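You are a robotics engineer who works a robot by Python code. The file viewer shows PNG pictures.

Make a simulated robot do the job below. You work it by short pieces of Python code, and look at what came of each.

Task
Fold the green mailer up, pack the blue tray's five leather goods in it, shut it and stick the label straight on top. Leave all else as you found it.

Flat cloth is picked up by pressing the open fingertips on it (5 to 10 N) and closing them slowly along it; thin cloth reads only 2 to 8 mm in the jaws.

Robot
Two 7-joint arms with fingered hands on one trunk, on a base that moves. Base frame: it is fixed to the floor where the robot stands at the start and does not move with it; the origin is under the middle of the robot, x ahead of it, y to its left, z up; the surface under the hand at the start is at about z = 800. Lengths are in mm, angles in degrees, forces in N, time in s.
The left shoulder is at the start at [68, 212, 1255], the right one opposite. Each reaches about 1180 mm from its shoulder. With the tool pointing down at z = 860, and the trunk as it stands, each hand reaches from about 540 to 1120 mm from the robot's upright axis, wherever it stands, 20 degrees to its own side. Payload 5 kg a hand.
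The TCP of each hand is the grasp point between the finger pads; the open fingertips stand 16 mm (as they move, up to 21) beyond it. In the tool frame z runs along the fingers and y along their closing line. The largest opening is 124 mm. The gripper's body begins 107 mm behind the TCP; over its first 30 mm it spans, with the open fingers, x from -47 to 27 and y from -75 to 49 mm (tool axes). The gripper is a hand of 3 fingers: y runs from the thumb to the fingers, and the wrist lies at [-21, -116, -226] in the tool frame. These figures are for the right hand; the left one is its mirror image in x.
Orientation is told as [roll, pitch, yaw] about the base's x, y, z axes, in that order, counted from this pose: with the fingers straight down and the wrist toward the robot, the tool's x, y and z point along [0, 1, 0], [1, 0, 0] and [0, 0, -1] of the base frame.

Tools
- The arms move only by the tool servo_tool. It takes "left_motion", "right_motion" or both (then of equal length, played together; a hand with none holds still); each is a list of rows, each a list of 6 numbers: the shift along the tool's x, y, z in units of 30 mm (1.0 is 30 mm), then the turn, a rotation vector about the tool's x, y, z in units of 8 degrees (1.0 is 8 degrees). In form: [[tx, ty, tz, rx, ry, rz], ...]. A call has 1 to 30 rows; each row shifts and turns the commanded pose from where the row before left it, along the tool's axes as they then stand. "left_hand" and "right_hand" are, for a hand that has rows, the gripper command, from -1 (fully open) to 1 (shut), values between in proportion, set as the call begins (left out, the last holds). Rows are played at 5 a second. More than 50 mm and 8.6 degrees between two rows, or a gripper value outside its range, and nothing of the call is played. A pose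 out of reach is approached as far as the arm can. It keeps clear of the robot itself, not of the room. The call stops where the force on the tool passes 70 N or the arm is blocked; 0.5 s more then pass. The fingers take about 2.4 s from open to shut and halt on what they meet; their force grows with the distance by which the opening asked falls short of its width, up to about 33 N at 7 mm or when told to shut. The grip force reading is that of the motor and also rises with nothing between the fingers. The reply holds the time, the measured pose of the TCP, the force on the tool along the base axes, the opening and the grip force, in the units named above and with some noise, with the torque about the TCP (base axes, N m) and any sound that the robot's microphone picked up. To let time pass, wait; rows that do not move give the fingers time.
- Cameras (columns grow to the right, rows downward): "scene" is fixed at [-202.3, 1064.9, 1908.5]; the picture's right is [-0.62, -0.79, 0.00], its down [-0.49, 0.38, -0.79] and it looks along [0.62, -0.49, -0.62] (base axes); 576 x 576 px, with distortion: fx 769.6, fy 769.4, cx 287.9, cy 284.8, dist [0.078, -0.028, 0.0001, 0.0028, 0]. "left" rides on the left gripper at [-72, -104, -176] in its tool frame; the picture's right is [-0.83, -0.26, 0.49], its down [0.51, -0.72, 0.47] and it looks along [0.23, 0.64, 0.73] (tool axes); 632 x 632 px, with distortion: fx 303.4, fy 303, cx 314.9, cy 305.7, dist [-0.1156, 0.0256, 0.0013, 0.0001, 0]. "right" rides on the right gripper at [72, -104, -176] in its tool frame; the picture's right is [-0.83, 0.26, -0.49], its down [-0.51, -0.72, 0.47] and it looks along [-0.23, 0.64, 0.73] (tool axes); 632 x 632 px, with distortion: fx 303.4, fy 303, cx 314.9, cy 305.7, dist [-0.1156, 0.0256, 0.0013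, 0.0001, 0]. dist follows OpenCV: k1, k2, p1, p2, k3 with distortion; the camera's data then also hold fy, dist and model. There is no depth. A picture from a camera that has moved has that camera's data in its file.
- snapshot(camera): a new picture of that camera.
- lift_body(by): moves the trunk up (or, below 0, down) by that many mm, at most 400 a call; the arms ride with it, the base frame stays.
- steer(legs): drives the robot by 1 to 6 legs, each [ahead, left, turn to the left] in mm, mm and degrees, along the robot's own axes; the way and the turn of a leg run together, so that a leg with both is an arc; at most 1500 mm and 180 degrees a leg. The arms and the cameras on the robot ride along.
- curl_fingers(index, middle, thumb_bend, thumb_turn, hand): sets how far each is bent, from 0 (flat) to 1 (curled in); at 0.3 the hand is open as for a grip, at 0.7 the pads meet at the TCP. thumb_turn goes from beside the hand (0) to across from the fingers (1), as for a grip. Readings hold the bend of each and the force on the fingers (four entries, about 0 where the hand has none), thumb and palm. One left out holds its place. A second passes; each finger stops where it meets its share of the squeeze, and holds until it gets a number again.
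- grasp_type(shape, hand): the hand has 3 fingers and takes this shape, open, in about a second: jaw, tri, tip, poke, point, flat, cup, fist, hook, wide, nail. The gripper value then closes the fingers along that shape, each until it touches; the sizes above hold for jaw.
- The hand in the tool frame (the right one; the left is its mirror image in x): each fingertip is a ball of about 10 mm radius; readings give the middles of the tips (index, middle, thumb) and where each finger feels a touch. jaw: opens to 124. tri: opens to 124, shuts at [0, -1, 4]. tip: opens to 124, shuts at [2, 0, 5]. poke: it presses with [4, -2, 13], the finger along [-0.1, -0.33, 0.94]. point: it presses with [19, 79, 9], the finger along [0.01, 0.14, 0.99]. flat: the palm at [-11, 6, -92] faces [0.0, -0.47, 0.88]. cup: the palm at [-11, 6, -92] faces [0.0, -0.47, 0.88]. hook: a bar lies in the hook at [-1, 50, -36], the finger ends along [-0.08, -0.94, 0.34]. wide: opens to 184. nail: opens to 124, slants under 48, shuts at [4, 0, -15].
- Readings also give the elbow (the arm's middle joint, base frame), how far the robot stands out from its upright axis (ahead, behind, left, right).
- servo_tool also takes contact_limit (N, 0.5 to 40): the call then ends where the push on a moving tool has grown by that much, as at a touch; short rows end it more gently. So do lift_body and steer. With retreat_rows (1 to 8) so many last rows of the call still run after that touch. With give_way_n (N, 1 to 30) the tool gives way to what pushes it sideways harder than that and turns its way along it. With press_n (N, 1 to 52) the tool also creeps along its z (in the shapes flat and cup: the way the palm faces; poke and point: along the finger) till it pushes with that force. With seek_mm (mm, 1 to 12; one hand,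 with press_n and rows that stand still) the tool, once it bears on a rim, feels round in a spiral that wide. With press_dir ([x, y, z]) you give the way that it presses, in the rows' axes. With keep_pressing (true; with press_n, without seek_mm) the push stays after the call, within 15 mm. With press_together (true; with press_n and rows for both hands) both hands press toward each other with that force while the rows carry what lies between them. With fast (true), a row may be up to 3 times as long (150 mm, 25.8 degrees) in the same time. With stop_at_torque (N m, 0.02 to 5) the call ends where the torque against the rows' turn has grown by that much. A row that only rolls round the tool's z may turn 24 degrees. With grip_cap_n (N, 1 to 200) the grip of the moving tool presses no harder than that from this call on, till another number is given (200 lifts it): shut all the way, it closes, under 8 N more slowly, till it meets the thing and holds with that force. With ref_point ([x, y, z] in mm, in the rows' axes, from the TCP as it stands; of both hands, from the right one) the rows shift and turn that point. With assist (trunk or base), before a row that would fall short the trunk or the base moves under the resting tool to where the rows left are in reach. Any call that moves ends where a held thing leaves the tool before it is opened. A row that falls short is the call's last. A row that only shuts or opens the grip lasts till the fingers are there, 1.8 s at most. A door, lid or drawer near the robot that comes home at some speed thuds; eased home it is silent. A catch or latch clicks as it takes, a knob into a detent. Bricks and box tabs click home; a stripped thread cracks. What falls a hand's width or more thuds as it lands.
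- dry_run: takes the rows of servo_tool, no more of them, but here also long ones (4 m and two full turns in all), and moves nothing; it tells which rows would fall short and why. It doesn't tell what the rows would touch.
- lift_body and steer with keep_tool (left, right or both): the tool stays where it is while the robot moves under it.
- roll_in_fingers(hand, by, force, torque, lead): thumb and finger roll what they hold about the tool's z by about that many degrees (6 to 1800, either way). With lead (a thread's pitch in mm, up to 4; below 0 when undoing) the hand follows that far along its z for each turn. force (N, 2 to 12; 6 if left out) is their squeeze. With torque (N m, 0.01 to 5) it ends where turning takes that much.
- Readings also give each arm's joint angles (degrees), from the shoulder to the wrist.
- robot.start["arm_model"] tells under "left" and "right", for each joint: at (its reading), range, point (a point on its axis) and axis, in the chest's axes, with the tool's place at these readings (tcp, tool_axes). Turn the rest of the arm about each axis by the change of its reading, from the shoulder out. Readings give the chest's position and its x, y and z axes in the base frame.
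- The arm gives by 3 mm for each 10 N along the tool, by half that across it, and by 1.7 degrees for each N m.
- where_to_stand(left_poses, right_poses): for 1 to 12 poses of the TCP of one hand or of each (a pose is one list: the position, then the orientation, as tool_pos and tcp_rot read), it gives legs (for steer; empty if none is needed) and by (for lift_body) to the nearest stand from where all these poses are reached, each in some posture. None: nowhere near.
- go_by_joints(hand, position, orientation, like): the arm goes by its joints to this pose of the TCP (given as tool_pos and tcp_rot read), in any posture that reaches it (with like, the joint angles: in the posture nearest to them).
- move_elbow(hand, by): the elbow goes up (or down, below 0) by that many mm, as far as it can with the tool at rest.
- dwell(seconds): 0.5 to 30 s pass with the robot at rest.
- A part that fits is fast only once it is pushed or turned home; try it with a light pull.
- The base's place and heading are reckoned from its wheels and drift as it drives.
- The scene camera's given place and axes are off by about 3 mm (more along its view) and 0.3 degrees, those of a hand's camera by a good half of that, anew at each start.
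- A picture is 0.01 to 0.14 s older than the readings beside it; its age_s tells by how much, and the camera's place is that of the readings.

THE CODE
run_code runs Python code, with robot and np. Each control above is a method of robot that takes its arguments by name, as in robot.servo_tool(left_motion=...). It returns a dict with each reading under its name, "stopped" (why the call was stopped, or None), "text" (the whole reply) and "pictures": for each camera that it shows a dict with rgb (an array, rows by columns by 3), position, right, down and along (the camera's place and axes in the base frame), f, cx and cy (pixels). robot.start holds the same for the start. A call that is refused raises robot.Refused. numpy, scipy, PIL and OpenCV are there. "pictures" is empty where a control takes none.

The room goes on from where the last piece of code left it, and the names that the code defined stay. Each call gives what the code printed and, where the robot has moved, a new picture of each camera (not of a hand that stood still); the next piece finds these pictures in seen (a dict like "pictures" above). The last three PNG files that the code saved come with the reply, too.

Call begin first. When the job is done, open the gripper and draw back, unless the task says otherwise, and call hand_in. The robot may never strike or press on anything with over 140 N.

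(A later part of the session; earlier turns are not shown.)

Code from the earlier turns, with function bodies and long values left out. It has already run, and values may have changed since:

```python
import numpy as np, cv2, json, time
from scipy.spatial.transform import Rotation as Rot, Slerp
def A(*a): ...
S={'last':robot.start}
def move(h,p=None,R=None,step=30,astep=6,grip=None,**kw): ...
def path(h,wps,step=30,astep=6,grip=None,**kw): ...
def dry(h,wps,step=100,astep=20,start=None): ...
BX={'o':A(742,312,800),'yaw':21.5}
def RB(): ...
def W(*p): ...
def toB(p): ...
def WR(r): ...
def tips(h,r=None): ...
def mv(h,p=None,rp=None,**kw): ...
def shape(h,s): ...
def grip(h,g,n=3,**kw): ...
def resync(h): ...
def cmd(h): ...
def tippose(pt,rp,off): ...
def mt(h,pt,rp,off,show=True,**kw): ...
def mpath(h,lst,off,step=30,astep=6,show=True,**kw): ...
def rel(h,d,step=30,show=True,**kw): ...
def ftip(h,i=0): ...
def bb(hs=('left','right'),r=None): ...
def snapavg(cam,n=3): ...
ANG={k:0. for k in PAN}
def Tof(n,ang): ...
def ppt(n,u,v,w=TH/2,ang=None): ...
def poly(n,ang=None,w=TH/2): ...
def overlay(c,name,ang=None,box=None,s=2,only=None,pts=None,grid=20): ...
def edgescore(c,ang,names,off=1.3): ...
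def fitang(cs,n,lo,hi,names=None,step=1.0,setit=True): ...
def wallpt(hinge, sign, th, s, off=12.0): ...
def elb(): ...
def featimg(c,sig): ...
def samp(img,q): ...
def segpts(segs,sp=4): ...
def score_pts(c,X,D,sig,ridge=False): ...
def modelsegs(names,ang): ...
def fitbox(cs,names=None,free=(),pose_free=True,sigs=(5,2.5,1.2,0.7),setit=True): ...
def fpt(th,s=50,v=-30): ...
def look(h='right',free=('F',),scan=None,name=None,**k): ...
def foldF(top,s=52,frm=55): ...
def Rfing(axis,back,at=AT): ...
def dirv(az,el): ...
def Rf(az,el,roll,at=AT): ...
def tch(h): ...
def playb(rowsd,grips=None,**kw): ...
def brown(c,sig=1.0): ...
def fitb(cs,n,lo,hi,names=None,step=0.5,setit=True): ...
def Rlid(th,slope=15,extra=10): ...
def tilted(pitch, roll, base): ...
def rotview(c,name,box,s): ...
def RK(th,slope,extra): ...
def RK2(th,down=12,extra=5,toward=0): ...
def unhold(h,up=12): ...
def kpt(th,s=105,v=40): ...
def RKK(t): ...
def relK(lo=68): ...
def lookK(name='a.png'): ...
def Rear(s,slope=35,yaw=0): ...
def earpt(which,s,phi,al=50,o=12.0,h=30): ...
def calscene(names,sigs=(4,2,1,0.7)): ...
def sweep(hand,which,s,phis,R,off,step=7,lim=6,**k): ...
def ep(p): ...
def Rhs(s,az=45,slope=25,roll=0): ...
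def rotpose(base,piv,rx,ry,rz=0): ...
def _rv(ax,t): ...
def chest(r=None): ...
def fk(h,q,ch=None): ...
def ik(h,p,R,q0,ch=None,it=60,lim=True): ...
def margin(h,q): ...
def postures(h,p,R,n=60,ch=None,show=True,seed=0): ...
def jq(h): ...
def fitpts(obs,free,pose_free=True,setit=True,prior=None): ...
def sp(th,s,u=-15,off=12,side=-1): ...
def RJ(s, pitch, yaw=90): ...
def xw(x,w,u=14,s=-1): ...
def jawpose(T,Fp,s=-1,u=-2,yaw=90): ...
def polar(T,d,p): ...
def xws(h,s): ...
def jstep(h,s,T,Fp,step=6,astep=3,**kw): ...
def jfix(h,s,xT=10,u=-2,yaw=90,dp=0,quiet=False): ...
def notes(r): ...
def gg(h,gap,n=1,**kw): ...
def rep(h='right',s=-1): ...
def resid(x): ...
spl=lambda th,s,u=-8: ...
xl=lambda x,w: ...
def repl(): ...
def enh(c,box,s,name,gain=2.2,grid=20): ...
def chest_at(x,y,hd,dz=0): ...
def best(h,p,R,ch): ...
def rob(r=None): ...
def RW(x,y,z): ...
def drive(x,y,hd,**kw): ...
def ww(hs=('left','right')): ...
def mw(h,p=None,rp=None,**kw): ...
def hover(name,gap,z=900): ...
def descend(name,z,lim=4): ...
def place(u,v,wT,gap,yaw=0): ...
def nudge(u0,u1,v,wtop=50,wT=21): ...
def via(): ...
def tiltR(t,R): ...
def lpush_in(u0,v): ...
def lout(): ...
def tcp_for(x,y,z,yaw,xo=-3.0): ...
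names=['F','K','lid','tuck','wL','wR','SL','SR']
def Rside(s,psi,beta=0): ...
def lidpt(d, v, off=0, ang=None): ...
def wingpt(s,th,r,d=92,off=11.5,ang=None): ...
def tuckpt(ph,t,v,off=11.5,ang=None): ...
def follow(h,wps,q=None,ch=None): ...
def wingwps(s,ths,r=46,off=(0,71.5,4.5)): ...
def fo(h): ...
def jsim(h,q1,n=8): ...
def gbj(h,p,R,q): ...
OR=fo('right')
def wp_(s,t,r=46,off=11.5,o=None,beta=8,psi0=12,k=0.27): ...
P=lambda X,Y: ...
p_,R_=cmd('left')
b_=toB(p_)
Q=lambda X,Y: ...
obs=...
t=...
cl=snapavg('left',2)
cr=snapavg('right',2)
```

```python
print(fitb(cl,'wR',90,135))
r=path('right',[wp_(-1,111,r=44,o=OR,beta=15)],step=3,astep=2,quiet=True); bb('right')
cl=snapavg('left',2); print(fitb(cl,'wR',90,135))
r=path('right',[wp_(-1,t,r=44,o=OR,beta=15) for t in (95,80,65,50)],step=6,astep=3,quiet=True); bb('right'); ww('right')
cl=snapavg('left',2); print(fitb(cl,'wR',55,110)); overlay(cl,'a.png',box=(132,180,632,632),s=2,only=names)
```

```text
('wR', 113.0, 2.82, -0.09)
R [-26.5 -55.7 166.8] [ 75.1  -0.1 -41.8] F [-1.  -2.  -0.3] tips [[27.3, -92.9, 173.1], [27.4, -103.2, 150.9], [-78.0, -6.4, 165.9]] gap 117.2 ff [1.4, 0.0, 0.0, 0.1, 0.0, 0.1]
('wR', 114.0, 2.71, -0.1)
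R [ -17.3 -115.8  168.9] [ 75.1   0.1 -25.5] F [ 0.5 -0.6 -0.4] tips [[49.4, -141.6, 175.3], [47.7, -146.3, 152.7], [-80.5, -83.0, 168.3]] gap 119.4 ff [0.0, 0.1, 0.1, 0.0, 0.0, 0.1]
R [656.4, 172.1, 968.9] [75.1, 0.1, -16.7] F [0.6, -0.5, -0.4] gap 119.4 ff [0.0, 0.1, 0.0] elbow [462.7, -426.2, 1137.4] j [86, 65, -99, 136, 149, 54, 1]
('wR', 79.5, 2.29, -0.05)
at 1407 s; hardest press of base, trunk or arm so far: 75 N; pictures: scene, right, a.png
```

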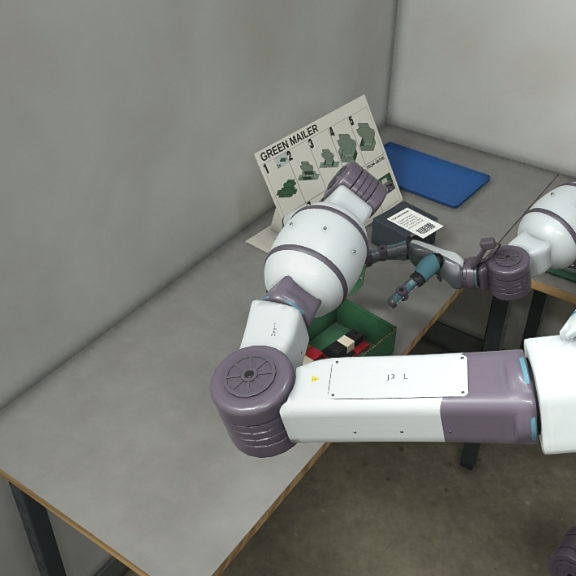

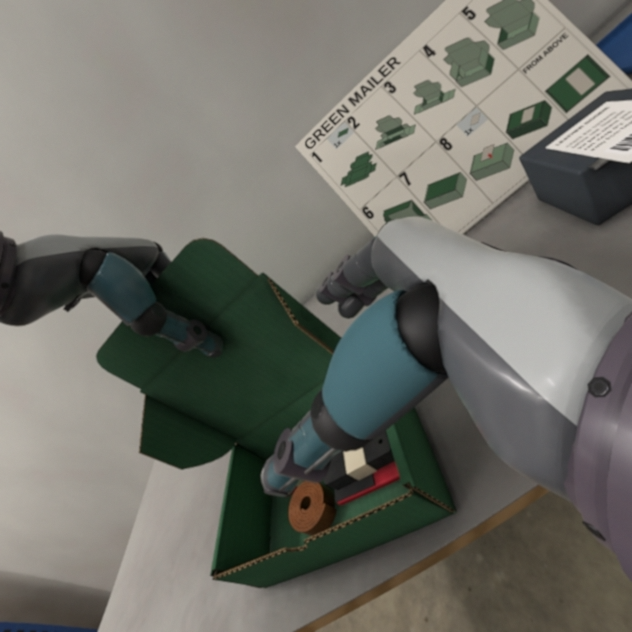

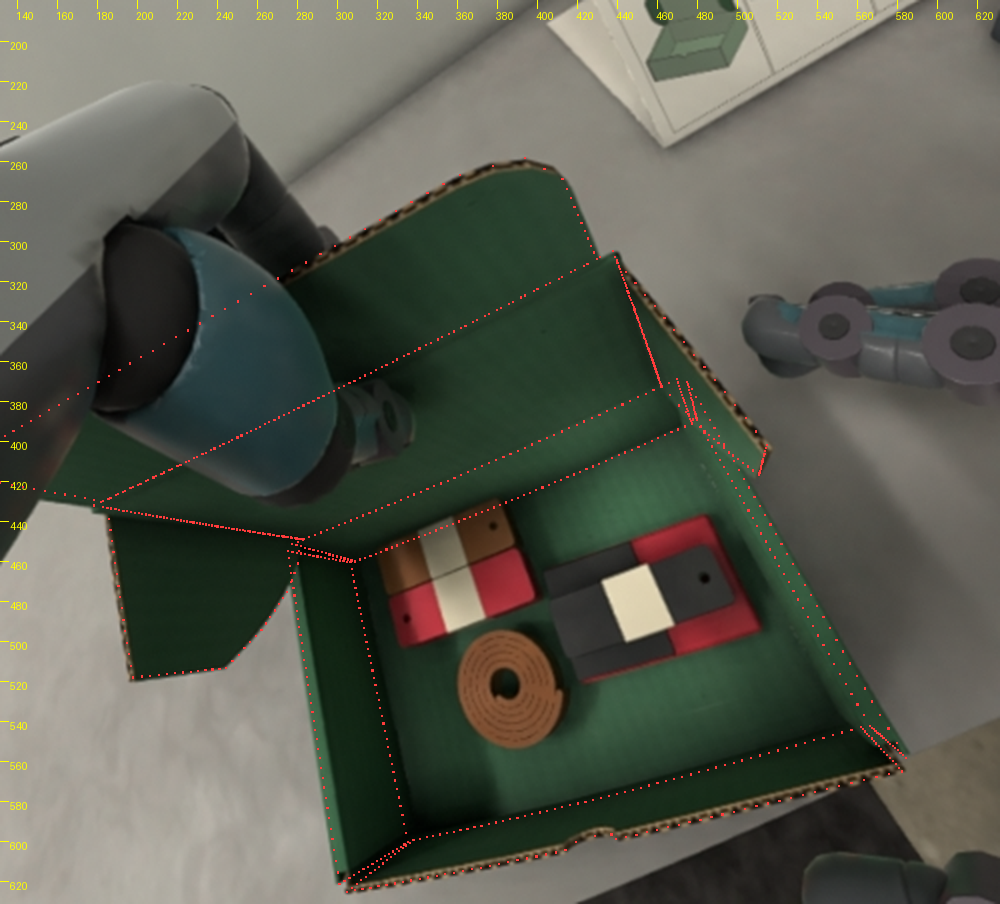

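```python
r=path('right',[tippose((40,-230,185),Rside(-1,20,15),OR),tippose((50,-290,200),Rside(-1,12,18),OR)],step=20,astep=5,quiet=True); ww('right')
resync('left'); rel('left',(0,0,2),show=False); gg('left',52,n=6); resync('left')
mv('left',(78,-14,330),(0,0,0),step=15)
FR=A(-15,130.6,-23); FL=A(15,130.6,-23)
pT,RT=tippose((-110,-250,220),RJ(-1,45,15),FR)
for q0 in ([85,70,-70,125,70,-50,40],[80,80,-60,130,100,-30,20]):
    qT,ok=ik('right',pT,RT,A(q0)); print(ok,qT.round(),toB(fk('right',qT)[2][3]).round())
jsim('right',qT)
follow('right',[tippose(p,RJ(-1,55,15),FR) for p in [(-110,-20,100),(-95,-20,25),(-30,-20,25)]]+[tippose((130,-10,196),RJ(-1,28,10),FR)],qT)
```

```text
R [677.9, 13.2, 1005.5] [71.9, 0.1, -2.8] F [0.3, 0.3, -0.3] gap 119.4 ff [0.1, 0.1, 0.1] elbow [318.8, -531.1, 1237.9] j [86, 89, -90, 129, 121, 13, 30]
  (resync left 6.8 0.3 )
L [ 77.5 -15.2 323.3] [ 0.   0.3 -0.1] F [ 0.4 -0.9 -0.3] tips [[112.5, -23.4, 318.5], [113.3, 0.2, 317.7], [40.9, -15.9, 319.5]] gap 51.9 ff [0.0, 0.0, 0.0, 0.1, 0.0, 0.1]
False [ 45.  82. -84. 144. -61. -70. 107.] [-458. -749.  361.]
False [ 59.  82. -99. 144. -61. -72. 108.] [-443. -748.  368.]
  0.00 [ -19. -277.  204.] [ 72.   0. -12.] wrist [-177. -470.  254.] elbow [-460. -759.  436.]
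  0.12 [ -98. -239.  142.] [62.  1.  3.] wrist [-199. -455.  231.] elbow [-455. -758.  429.]
  0.25 [-167. -234.   73.] [50.  4. 14.] wrist [-224. -440.  210.] elbow [-450. -756.  422.]
  0.38 [-214. -254.    9.] [36.  7. 20.] wrist [-249. -426.  193.] elbow [-447. -755.  414.]
  0.50 [-232. -286.  -38.] [21.  7. 22.] wrist [-277. -412.  178.] elbow [-444. -754.  405.]
  0.62 [-222. -315.  -60.] [ 7.  2. 21.] wrist [-305. -400.  166.] elbow [-443. -752.  396.]
  0.75 [-196. -329.  -49.] [-3. -9. 19.] wrist [-334. -388.  156.] elbow [-442. -751.  387.]
  0.88 [-169. -325.   -7.] [ -9. -25.  19.] wrist [-363. -377.  150.] elbow [-442. -749.  377.]
  1.00 [-159. -305.   65.] [ -9. -44.  18.] wrist [-392. -367.  147.] elbow [-443. -748.  368.]
   [-168.  -20.  -20.] True [55, 38, -100, 124, -70, -87, 98] m 20 elbow [-330. -533.  105.] wrist [-405. -106.   14.]
   [-153.  -20.  -95.] True [54, 36, -101, 113, -71, -85, 106] m 30 elbow [-335. -518.   92.] wrist [-390. -106.  -61.]
   [-88. -20. -95.] True [57, 36, -98, 109, -67, -81, 109] m 34 elbow [-310. -516.  107.] wrist [-325. -106.  -61.]
   [ 24. -13. 114.] True [78, 37, -78, 128, -5, -86, 79] m 16 elbow [-197. -511.  214.] wrist [-177.  -71.  259.]
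at 1416 s; hardest press of base, trunk or arm so far: 75 N; pictures: scene, right, left
```

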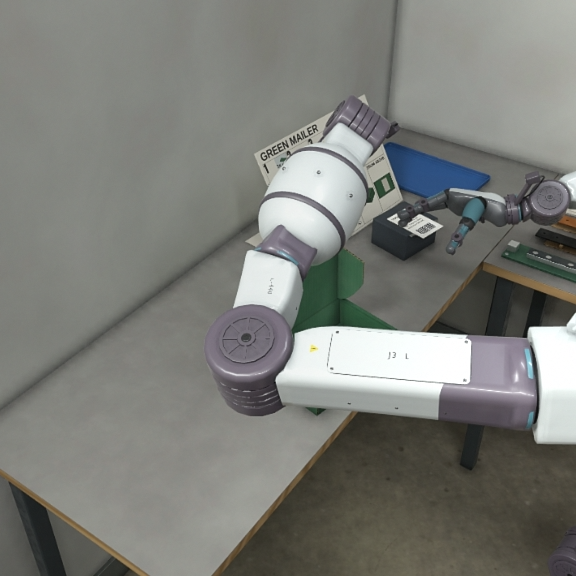

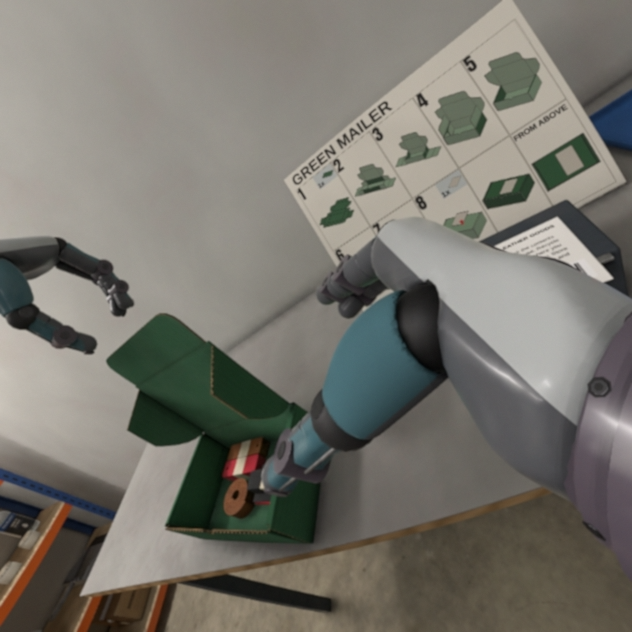

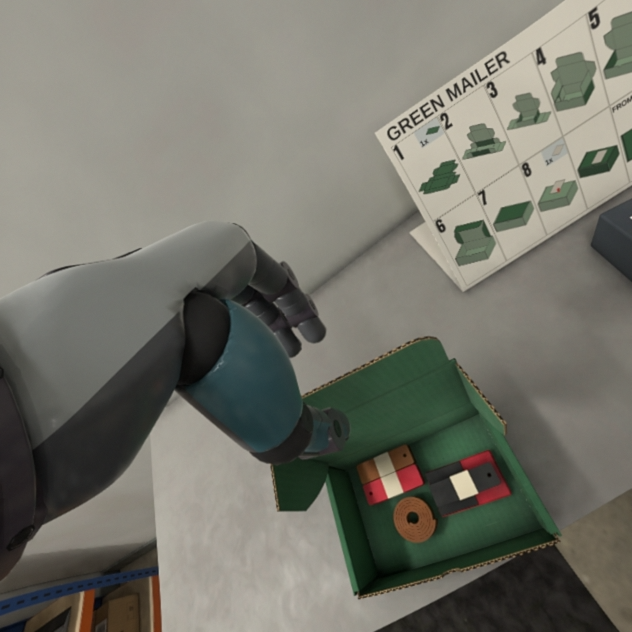

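```python
pT,RT=tippose((-20,-230,200),RJ(-1,0,15),FR)
qT,ok=ik('right',pT,RT,A([85,70,-70,125,70,-50,40])); print(ok,qT.round(),toB(fk('right',qT)[2][3]).round())
wps=[tippose((0,-280,240),Rside(-1,15,55),OR),(pT,RT)]+[tippose(p,RJ(-1,0,15),FR) for p in [(-110,-120,130),(-110,-20,100),(-100,-20,25),(-30,-20,25)]]
follow('right',wps); dry('right',wps,step=60,astep=15)
```

```text
False [ 86.  78. -70. 144.  45. -76.  69.] [-375. -732.  402.]
   [ -68. -261.  245.] False [129, 117, -65, 144, 164, 110, -88] m 0 elbow [-687. -745.  427.] wrist [-358. -531.  632.]
   [-150. -249.  177.] False [-25, 108, 36, 144, -137, 63, -97] m 0 elbow [-349. -716.  542.] wrist [-199. -325.  399.]
   [-240. -139.  107.] False [-48, 137, 43, 144, -155, 82, -62] m 0 elbow [-156. -556.  536.] wrist [-242. -188.  303.]
   [-240.  -39.   77.] False [-66, 147, 62, 144, -151, 95, -63] m 0 elbow [-105. -474.  427.] wrist [-295.  -96.  296.]
   [-230.  -39.    2.] False [-66, 147, 53, 143, -160, 90, -59] m 0 elbow [-107. -477.  422.] wrist [-302. -119.  248.]
   [-160.  -39.    2.] False [-66, 147, 55, 136, -156, 80, -66] m 0 elbow [-107. -477.  423.] wrist [-253. -103.  235.]
16 rows: right hand would fall short: row 3, 4, 5, 6, 7, 8, 9, 10, 11, 12, 13, 14, 15, 16 (row 3: joint 4, 5 at its end (1 is at the shoulder); short by 10.0 mm and 5.0 degrees; another posture of the arm reaches the last pose; with assist the robot looks for a place from which the rows are in reach)
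right fingertips at the last pose, as now bent (base frame): [[564.0, 262.0, 798.0], [574.0, 242.0, 797.0], [436.0, 197.0, 800.0]]
at 1416 s; hardest press of base, trunk or arm so far: 75 N; pictures: scene
```

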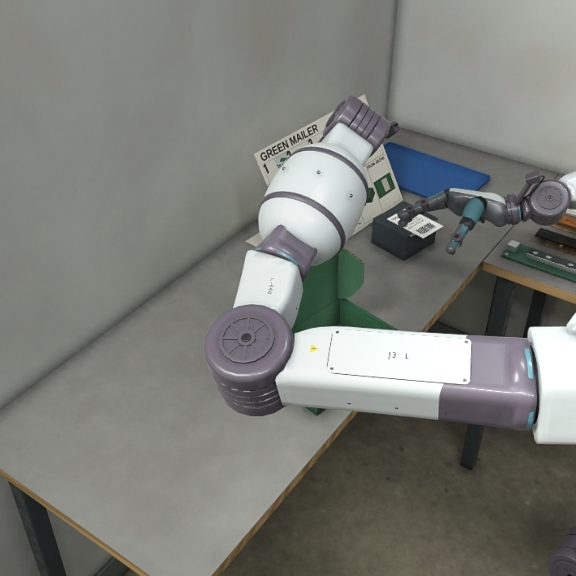

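```python
cl=snapavg('left',3); cr=snapavg('right',3)
fitbox([cr,cl],names,free=['lid','wL','wR','tuck'],sigs=(2.5,1.2,0.7)); print(BX)
RT=WR((0,0,0))
wps=[(W(-10,-20,335),RT),(W(-77,-30,230),RT),(W(-77,-30,110),RT)]
dry('left',wps+[(W(-77,-30,50),RT)],step=60)
r=path('left',wps,step=20,quiet=True,grip=1-26/62,grip_cap_n=200); bb('left')
cl=snapavg('left',3); cr=snapavg('right',3)
fitbox([cr,cl],names,free=['lid','F'],sigs=(2.5,1.2,0.7)); print(BX)
overlay(cr,'a.png',box=(60,280,400,600),s=2.8,only=names,pts=[toB(t) for t in tips('left')])
```

```text
fit (array([-0.9,  6. ]), np.float64(-1.39)) {'lid': 0.9, 'wL': 81.0, 'wR': 79.2, 'tuck': 1.1} score 296.4
{'o': array([653.92288909, 294.99899359, 800.        ]), 'yaw': np.float64(7.412766518192497)}
8 rows: every row is in reach
left fingertips at the last pose, as now bent (base frame): [[616.0, 252.0, 846.0], [614.0, 276.0, 846.0], [544.0, 250.0, 848.0]]
L [-77.2 -30.  111.8] [0.1 0.2 0.2] F [-0.9 -0.1 -0.2] tips [[-55.1, -38.5, 106.3], [-54.9, -14.2, 108.0], [-100.2, -29.6, 108.8]] gap 26.8 ff [0.0, 0.0, 0.0, 0.0, 0.0, 0.0]
fit (array([-0.7, -2.6]), np.float64(0.41)) {'lid': 0.4, 'F': 87.1} score 253.9
{'o': array([653.57453979, 292.35737843, 800.        ]), 'yaw': np.float64(7.823563737613656)}
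at 1420 s; hardest press of base, trunk or arm so far: 75 N; pictures: scene, left, a.png
```

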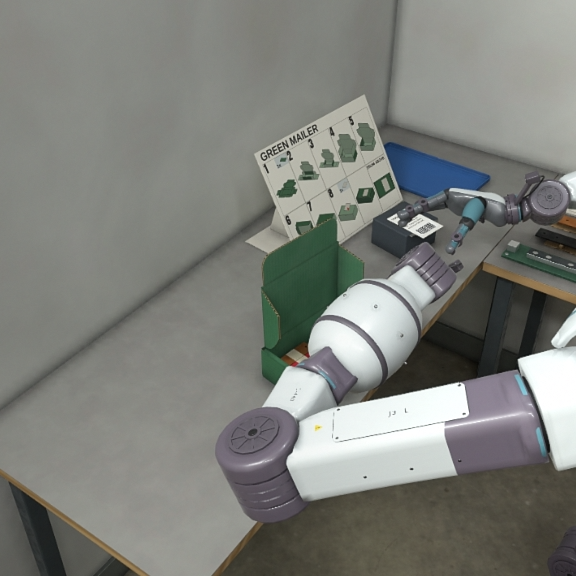

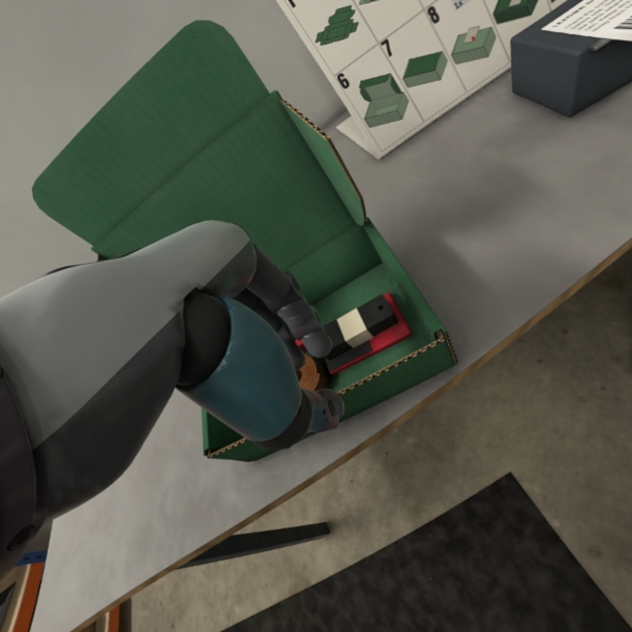

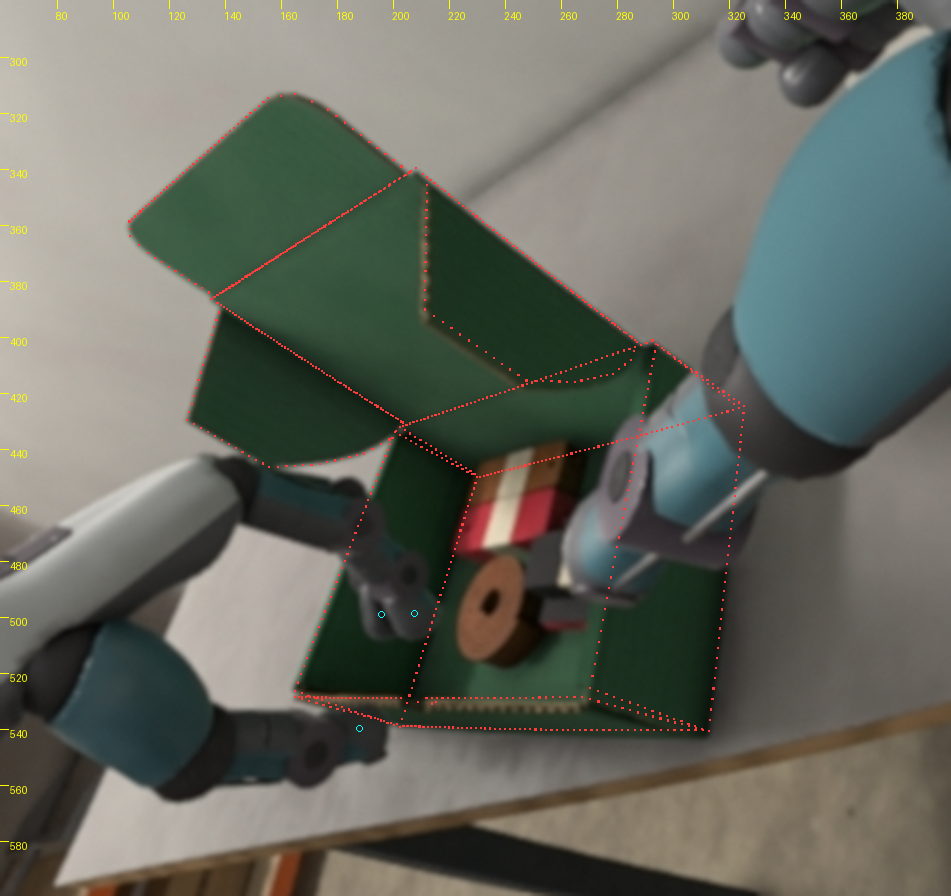

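```python
r=mv('left',(-79,-24,52),(0,0,0),step=5,contact_limit=2.5)
if not r['stopped']:
    grip('left',1,n=6,grip_cap_n=12); bb('left'); resync('left')
    pB,RBb=toB(cmd('left')[0]),RB().T@cmd('left')[1]
    Rn=Rot.from_euler('z',15,degrees=True).as_matrix(); on=A(718,305,800)
    r=move('left',on+Rn@pB,Rn@RBb,step=4,astep=0.6,quiet=True); bb('left')
    BX['o']=on; BX['yaw']=15
cl=snapavg('left',3); cr=snapavg('right',3); cs_=snapavg('scene',2)
fitbox([cr,cl],names,free=['lid','F'],sigs=(5,2.5,1.2,0.7)); print(BX)
overlay(cr,'a.png',box=(60,260,400,600),s=2.8,only=names); overlay(cl,'b.png',box=(0,0,520,520),s=1.8,only=names)
```

```text
L [-79.6 -25.1  54.2] [-0.   0.1  0.2] F [-0.1  0.  -0.3] tips [[-57.5, -33.6, 48.8], [-57.3, -9.3, 50.5], [-102.6, -24.6, 51.1]] gap 26.8 ff [0.0, 0.1, 0.1, 0.0, 0.1, 0.0]
L [-79.9 -25.4  54.3] [-0.1  0.   0.1] F [ 1.6 -0.5  1.2] tips [[-73.2, -33.2, 49.6], [-71.4, -9.4, 50.5], [-91.1, -25.7, 50.9]] gap 0.0 ff [8.8, 2.6, 0.0, 0.1, 10.0, 0.1]
L [-11.  -31.3  54.2] [-0.1  0.2  7.3] F [-1.5 -0.6  0.4] tips [[-2.8, -39.1, 49.5], [-4.1, -14.9, 48.7], [-22.1, -33.1, 50.8]] gap 0.0 ff [7.6, 2.1, 0.1, 0.0, 11.0, 0.0]
fit (array([-2.1, -0.9]), np.float64(-0.86)) {'lid': -0.8, 'F': 87.6} score 259.8
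{'o': array([716.1983599 , 303.58912203, 800.        ]), 'yaw': np.float64(14.139507894635427)}
at 1429 s; hardest press of base, trunk or arm so far: 75 N; pictures: scene, left, a.png, b.png
```

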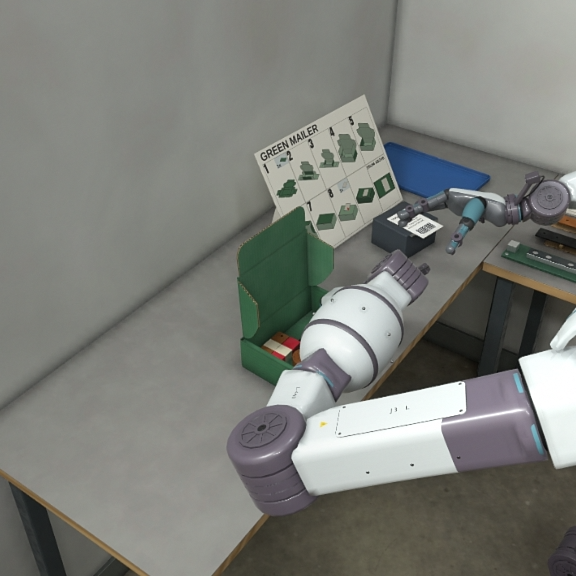

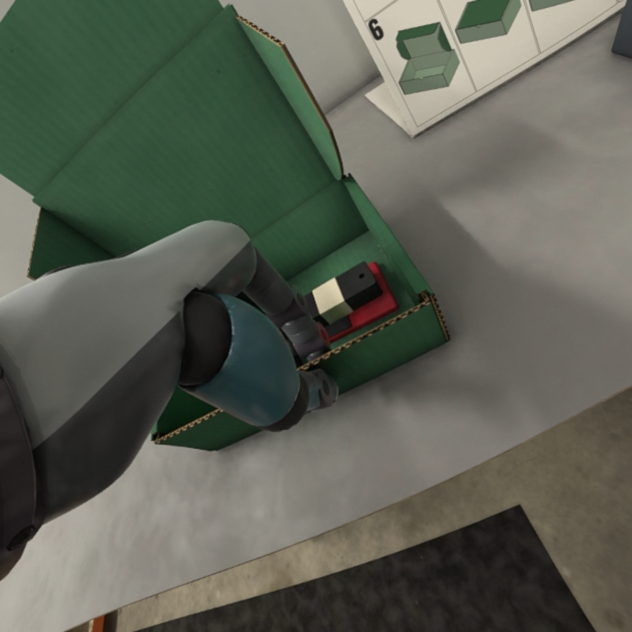

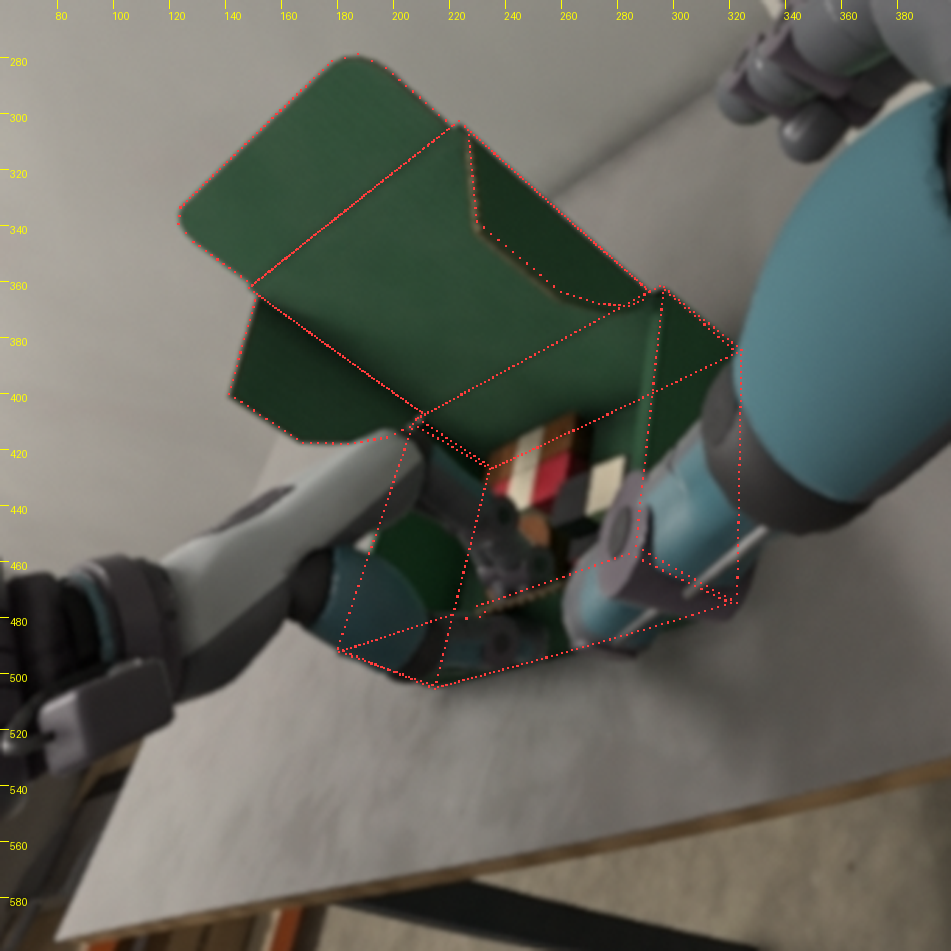

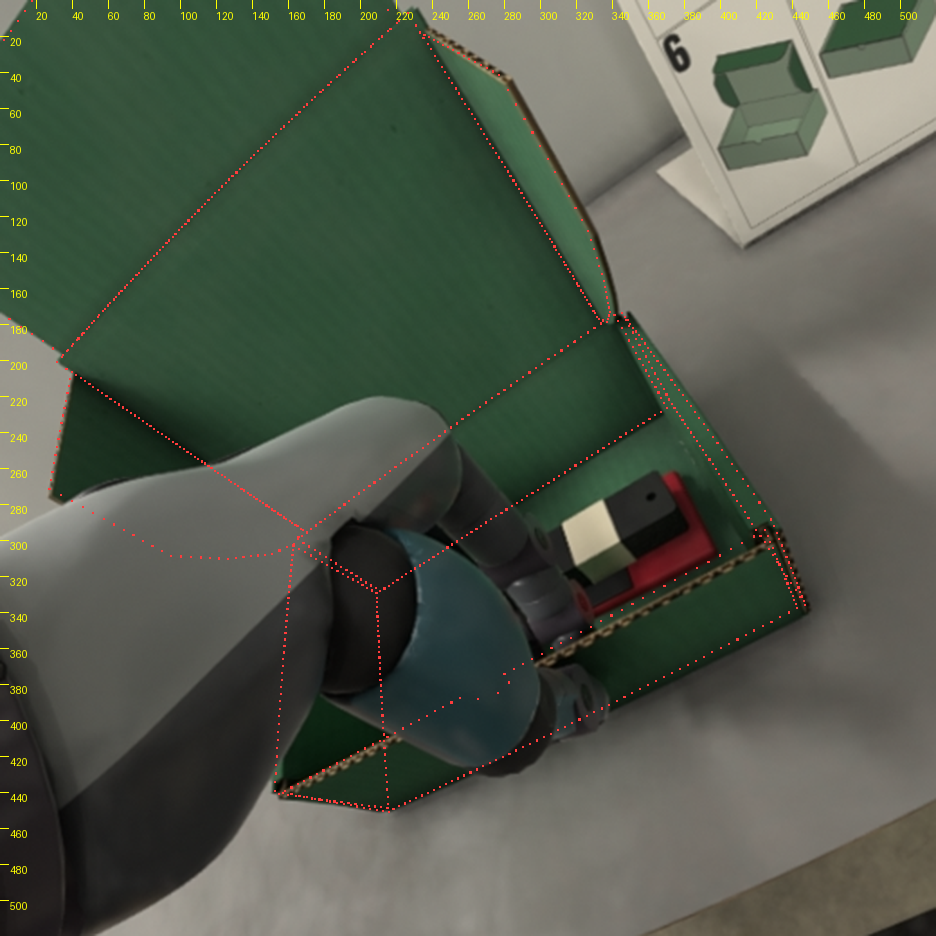

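```python
resync('left'); gg('left',26,n=4,grip_cap_n=200); resync('left')
rel('left',(0,0,70),step=10,show=False); mv('left',(-110,60,200),(0,0,-10),step=20); ww('left')
RA=RJ(1,38,20)
wl=[tippose(p,RA,FL) for p in [(-10,10,200),(72,0,199)]]+[tippose(p,RJ(1,10,20),FL) for p in [(-60,0,140),(-78,0,92)]]
follow('left',wl)
OI=A(9,71,4)
pT,RT=tippose((60,-200,340),RJ(-1,0,35),OI)
qT,ok=ik('right',pT,RT,A([100,70,-75,125,70,-70,50])); print(ok,qT.round()); jsim('right',qT)
follow('right',[tippose(p,RJ(-1,0,35),OI) for p in [(115,0,330),(115,0,265),(40,0,222)]]+[tippose((92,30,45),tiltR(0,RJ(-1,0,90)),OI)],qT)
```

```text
L [-109.7   59.9  200.6] [ 0.   0.  -9.9] F [-0.1  0.1 -0.1] tips [[-87.8, 47.9, 196.2], [-84.3, 71.1, 195.3], [-134.1, 63.9, 196.3]] gap 24.9 ff [0.1, 0.0, 0.1, 0.0, 0.0, 0.0]
L [595.2, 334.9, 1000.6] [0.0, 0.0, 4.2] F [-0.1, 0.1, -0.1] gap 24.9 ff [0.1, 0.0, 0.0] elbow [277.4, 741.9, 1155.1] j [98, 48, -74, 134, 47, -87, 70]
   [-99.  26. 101.] True [73, 53, -84, 135, -21, -61, 84] m 9 elbow [-411.  554.  246.] wrist [-307.  125.  208.]
   [-17.  16. 100.] True [78, 49, -82, 125, -16, -55, 83] m 19 elbow [-374.  530.  250.] wrist [-226.  115.  207.]
   [-182.   29.   95.] True [85, 51, -86, 142, 18, -77, 73] m 2 elbow [-361.  542.  291.] wrist [-319.  101.  297.]
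   [-200.   29.   47.] True [80, 51, -89, 141, 11, -75, 75] m 3 elbow [-377.  542.  266.] wrist [-337.  101.  249.]
True [110.  62. -69. 112.  84. -70.  16.]
  0.00 [-107. -274.  204.] [ 72.   0. -17.] wrist [-283. -451.  254.] elbow [-591. -712.  436.]
  0.12 [ -99. -240.  216.] [66. -4. -6.] wrist [-243. -439.  279.] elbow [-563. -709.  426.]
  0.25 [ -92. -216.  226.] [58. -8.  3.] wrist [-207. -427.  310.] elbow [-535. -703.  420.]
  0.38 [ -82. -203.  234.] [ 49. -10.  13.] wrist [-174. -412.  345.] elbow [-507. -696.  416.]
  0.50 [ -69. -199.  245.] [ 39. -10.  21.] wrist [-145. -397.  384.] elbow [-479. -687.  416.]
  0.62 [ -52. -203.  259.] [29. -9. 27.] wrist [-120. -382.  426.] elbow [-451. -677.  419.]
  0.75 [ -32. -213.  280.] [19. -7. 32.] wrist [-100. -365.  472.] elbow [-423. -665.  424.]
  0.88 [ -11. -229.  308.] [ 9. -3. 34.] wrist [ -85. -349.  520.] elbow [-397. -652.  433.]
  1.00 [   7. -248.  344.] [-0. -0. 35.] wrist [ -76. -332.  570.] elbow [-372. -637.  445.]
   [ 62. -48. 334.] True [113, 39, -74, 103, 73, -72, 30] m 41 elbow [-235. -503.  446.] wrist [ -21. -132.  560.]
   [ 62. -48. 269.] True [109, 40, -76, 104, 68, -68, 31] m 40 elbow [-241. -508.  415.] wrist [ -21. -132.  495.]
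   [-13. -48. 226.] True [105, 44, -78, 116, 62, -68, 40] m 28 elbow [-266. -537.  395.] wrist [ -96. -132.  452.]
   [101. -41.  49.] True [97, 30, -81, 73, 105, -61, -55] m 53 elbow [-218. -436.  324.] wrist [ 122. -157.  275.]
at 1435 s; hardest press of base, trunk or arm so far: 75 N; pictures: scene, left
```

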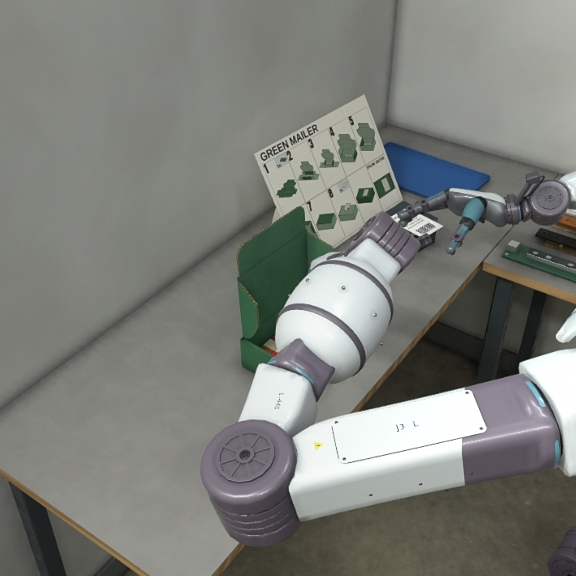

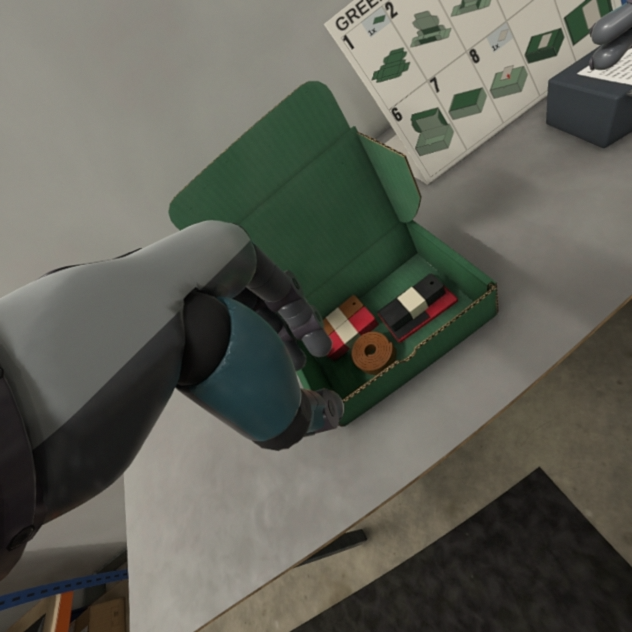

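```python
gbj('right',pT,RT,qT)
drive(-22,91,14.5)
shape('left','flat'); print(S['last']['left_fingertips'])
r=mpath('left',[((-20,40,215),RJ(1,20,15)),((10,5,200),RA)],FL,step=20,astep=5); ww('left')
r=mpath('right',[((70,-100,345),RJ(-1,0,35)),((125,0,330),RJ(-1,0,35))],OI,step=25,astep=5); ww('right')
cl=snapavg('left',3); cr=snapavg('right',3); cs_=snapavg('scene',2)
fitbox([cr,cl],names,free=['lid','tuck','wL','wR'],sigs=(2.5,1.2,0.7)); print(BX)
overlay(cr,'a.png',s=1.5,only=names); overlay(cl,'b.png',s=1.5,only=names)
```

```text
R [782.1, 64.3, 1143.3] [0.1, 0.1, 49.0] F [0.3, -0.2, -0.6] gap 119.4 ff [0.0, 0.1, 0.0] elbow [510.7, -403.7, 1240.0] j [108, 62, -66, 112, 83, -71, 16]
robot [-18.7  91.4  15.3] None
[[-16.3, 113.2, -24.4], [14.8, 129.6, -22.9], [-57.1, 67.0, -57.8]]
L [-81.2  22.4 101.6] [  0.4 -38.  -20. ] F [0.8 0.8 0. ] tips [[-16.8, -18.1, 197.8], [7.2, 6.2, 201.4], [-81.6, -32.2, 189.9]] gap 118.8 ff [0.0, 0.0, 0.0, 0.1, 0.1, 0.0]
L [632.0, 305.5, 901.6] [0.4, -38.0, -5.9] F [0.6, 1.0, 0.0] gap 118.8 ff [0.0, 0.0, 0.1] elbow [154.8, 711.1, 1045.1] j [76, 50, -80, 126, -16, -54, 82]
R [ 71.8 -47.8 334.7] [-0.   0.1 35. ] F [ 0.9  0.4 -0.1] tips [[125.8, -0.6, 331.0], [139.5, -19.3, 330.0], [13.5, -88.7, 332.3]] gap 119.4 ff [0.1, 0.0, 0.1, 0.0, 0.0, 0.0]
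R [797.5, 274.8, 1134.7] [0.0, 0.1, 49.1] F [0.8, 0.6, -0.1] gap 119.4 ff [0.1, 0.0, 0.0] elbow [566.5, -216.7, 1238.6] j [111, 34, -71, 91, 73, -72, 22]
fit (array([1.3, 2.5]), np.float64(-1.15)) {'lid': -0.0, 'tuck': 1.8, 'wL': 82.0, 'wR': 77.2} score 261.2
{'o': array([716.87160982, 306.37362268, 800.        ]), 'yaw': np.float64(12.985570983046333)}
at 1447 s; hardest press of base, trunk or arm so far: 75 N; pictures: scene, right, left, a.png, b.png
```

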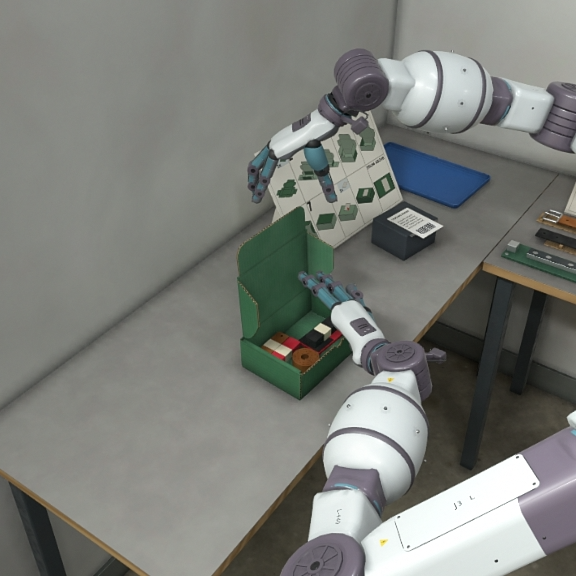

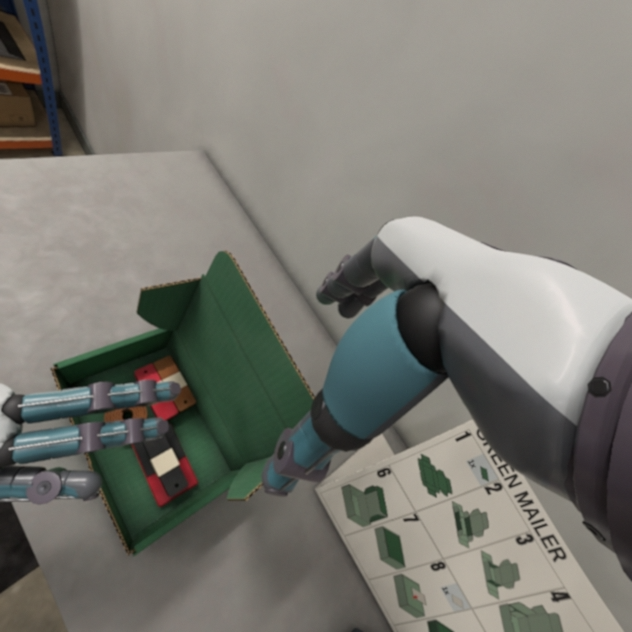

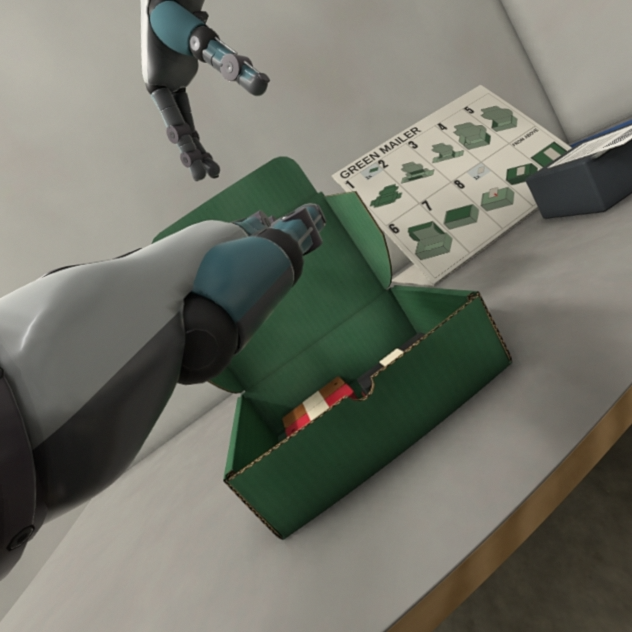

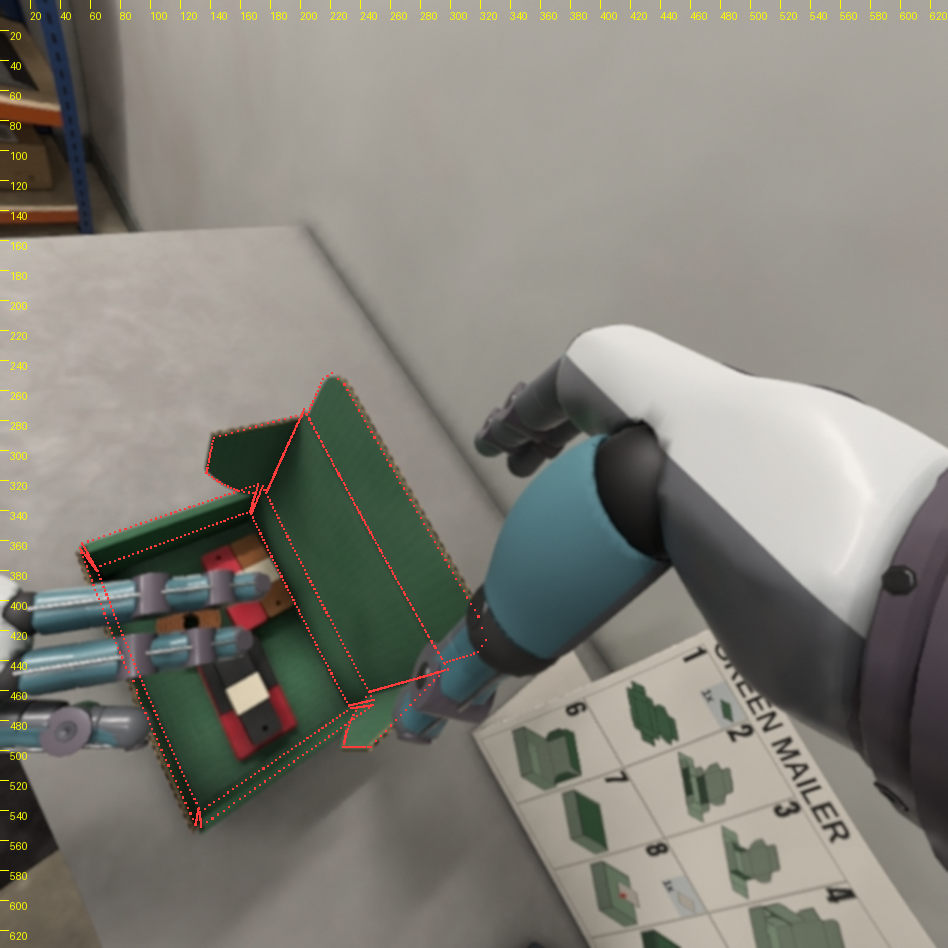

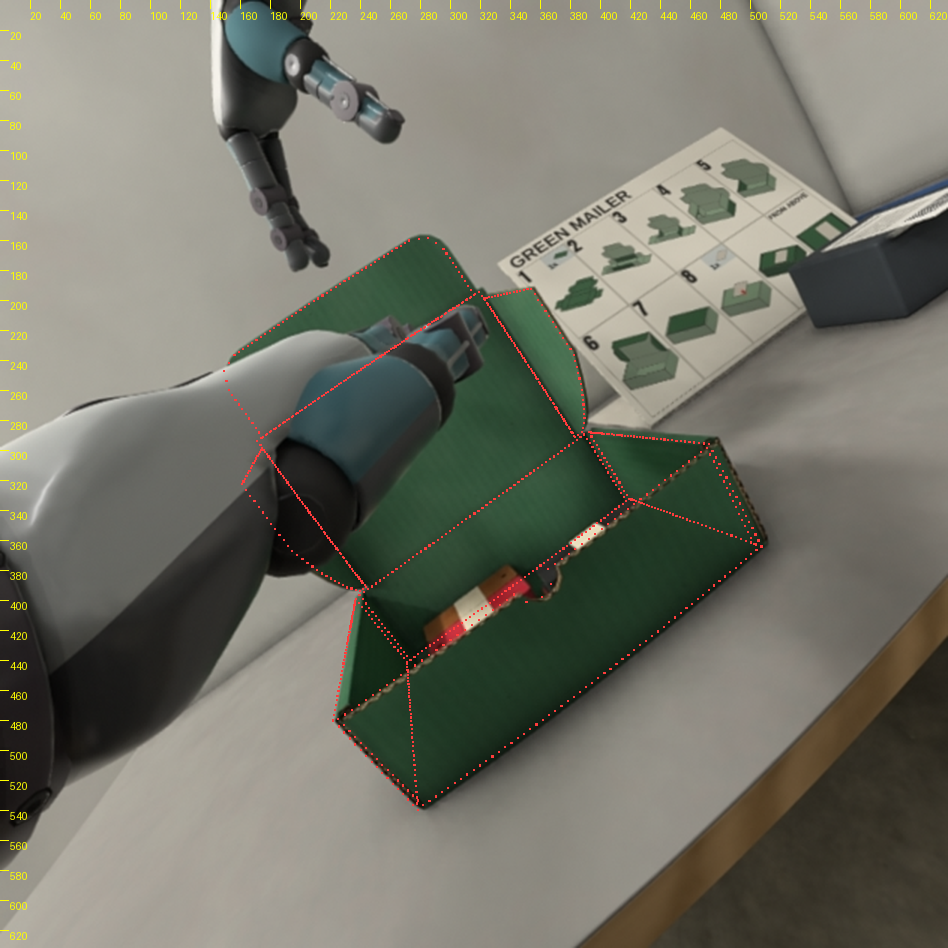

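```python
FL=ftip('left',1); OI=ftip('right',0); print(FL,OI)
pa=lidpt(128,0,off=-13); print(pa.round(1))
mt('left',pa,RA,FL,step=6)
RP=RJ(-1,0,35)
mpath('right',[(tuckpt(0,46,0,off=28)+A(0,0,50),RP),(tuckpt(0,46,0,off=26),RP)],OI,step=10)
for t in (0,15,30,45):
    r=mt('right',tuckpt(t,46,0),RP,OI,step=4,show=False); print(t); bb()
    if r['stopped'] or np.linalg.norm(r['right_ft_force'])>8: break
ANG['tuck']=t
cl=snapavg('left',2); cr=snapavg('right',2)
overlay(cr,'a.png',box=(0,150,450,600),s=2.1,only=names); overlay(cl,'b.png',box=(100,0,632,532),s=1.8,only=names)
```

```text
[ 15.2 131.2 -24. ] [ 7.7 71.3  3.6]
[ 72.8   0.  200.3]
L [-18.5  16.2 101.1] [  0.4 -38.  -20. ] F [ 0.7  1.  -0.3] tips [[45.9, -24.3, 197.3], [69.8, 0.1, 200.9], [-18.8, -38.4, 189.4]] gap 118.8 ff [0.0, 0.0, 0.0, 0.0, 0.0, 0.0]
R [ 60.8 -48.5 268.4] [-0.1  0.  34.9] F [ 0.4 -1.1  0.6] tips [[114.9, -1.4, 264.8], [128.5, -20.0, 263.8], [2.5, -89.3, 265.9]] gap 119.4 ff [0.0, 0.1, 0.1, 0.1, 0.0, 0.0]
0
L [-18.8  16.7 100.4] [  0.4 -38.1 -20.1] F [ 0.1  0.2 -0.1] tips [[45.4, -23.8, 196.7], [69.4, 0.4, 200.3], [-19.4, -37.9, 188.7]] gap 118.8 ff [0.1, 0.6, 0.0, 0.1, 0.0, 0.0]
R [ 46.4 -46.6 268.8] [-0.1  0.  34.9] F [ 0.6 -0.   0.4] tips [[100.5, 0.5, 265.2], [114.1, -18.1, 264.2], [-11.9, -87.4, 266.3]] gap 119.4 ff [0.7, 0.1, 0.0, 0.0, 0.1, 0.0]
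15
L [-19.   16.5 100.3] [  0.5 -38.3 -20.1] F [-2.9 -0.8 -0.9] tips [[44.8, -23.9, 196.8], [67.8, -1.2, 200.1], [-19.9, -38.0, 188.6]] gap 118.8 ff [0.0, 2.7, 0.0, 0.0, 0.1, 0.0]
R [ 34.7 -46.  270.3] [-0.1  0.1 34.7] F [ 2.3 -0.1  0.6] tips [[89.7, 1.5, 265.7], [102.5, -17.8, 265.6], [-23.8, -86.7, 267.9]] gap 122.5 ff [2.0, 0.1, 0.0, 0.0, 0.0, 0.0]
30
L [-19.6  17.  100.4] [  0.6 -38.7 -20.4] F [-3.3 -0.6 -0.4] tips [[43.5, -23.7, 197.4], [66.6, 0.7, 200.2], [-21.2, -37.5, 188.7]] gap 118.8 ff [0.1, 3.7, 0.1, 0.0, 0.1, 0.0]
R [ 22.4 -46.6 268.3] [-0.1  0.1 34.7] F [ 2.9  0.2 -1.3] tips [[75.5, 1.2, 264.5], [90.2, -18.4, 263.6], [-36.0, -87.2, 265.9]] gap 123.2 ff [3.0, 0.1, 0.0, 0.1, 0.1, 0.0]
45
L [-19.3  16.6 100.3] [  0.6 -38.8 -20.4] F [-5.5  0.  -0.2] tips [[43.5, -24.0, 197.4], [68.7, 1.3, 197.6], [-21.2, -37.8, 188.7]] gap 118.8 ff [0.0, 5.4, 0.1, 0.1, 0.0, 0.0]
R [ 11.5 -46.8 265.8] [-0.1 -0.1 34.3] F [ 3.9 -0.7  0.3] tips [[67.0, 1.8, 263.7], [79.5, -19.0, 261.4], [-47.2, -87.0, 263.2]] gap 122.2 ff [4.5, 0.0, 0.1, 0.1, 0.1, 0.0]
at 1457 s; hardest press of base, trunk or arm so far: 75 N; pictures: scene, right, left, a.png, b.png
```

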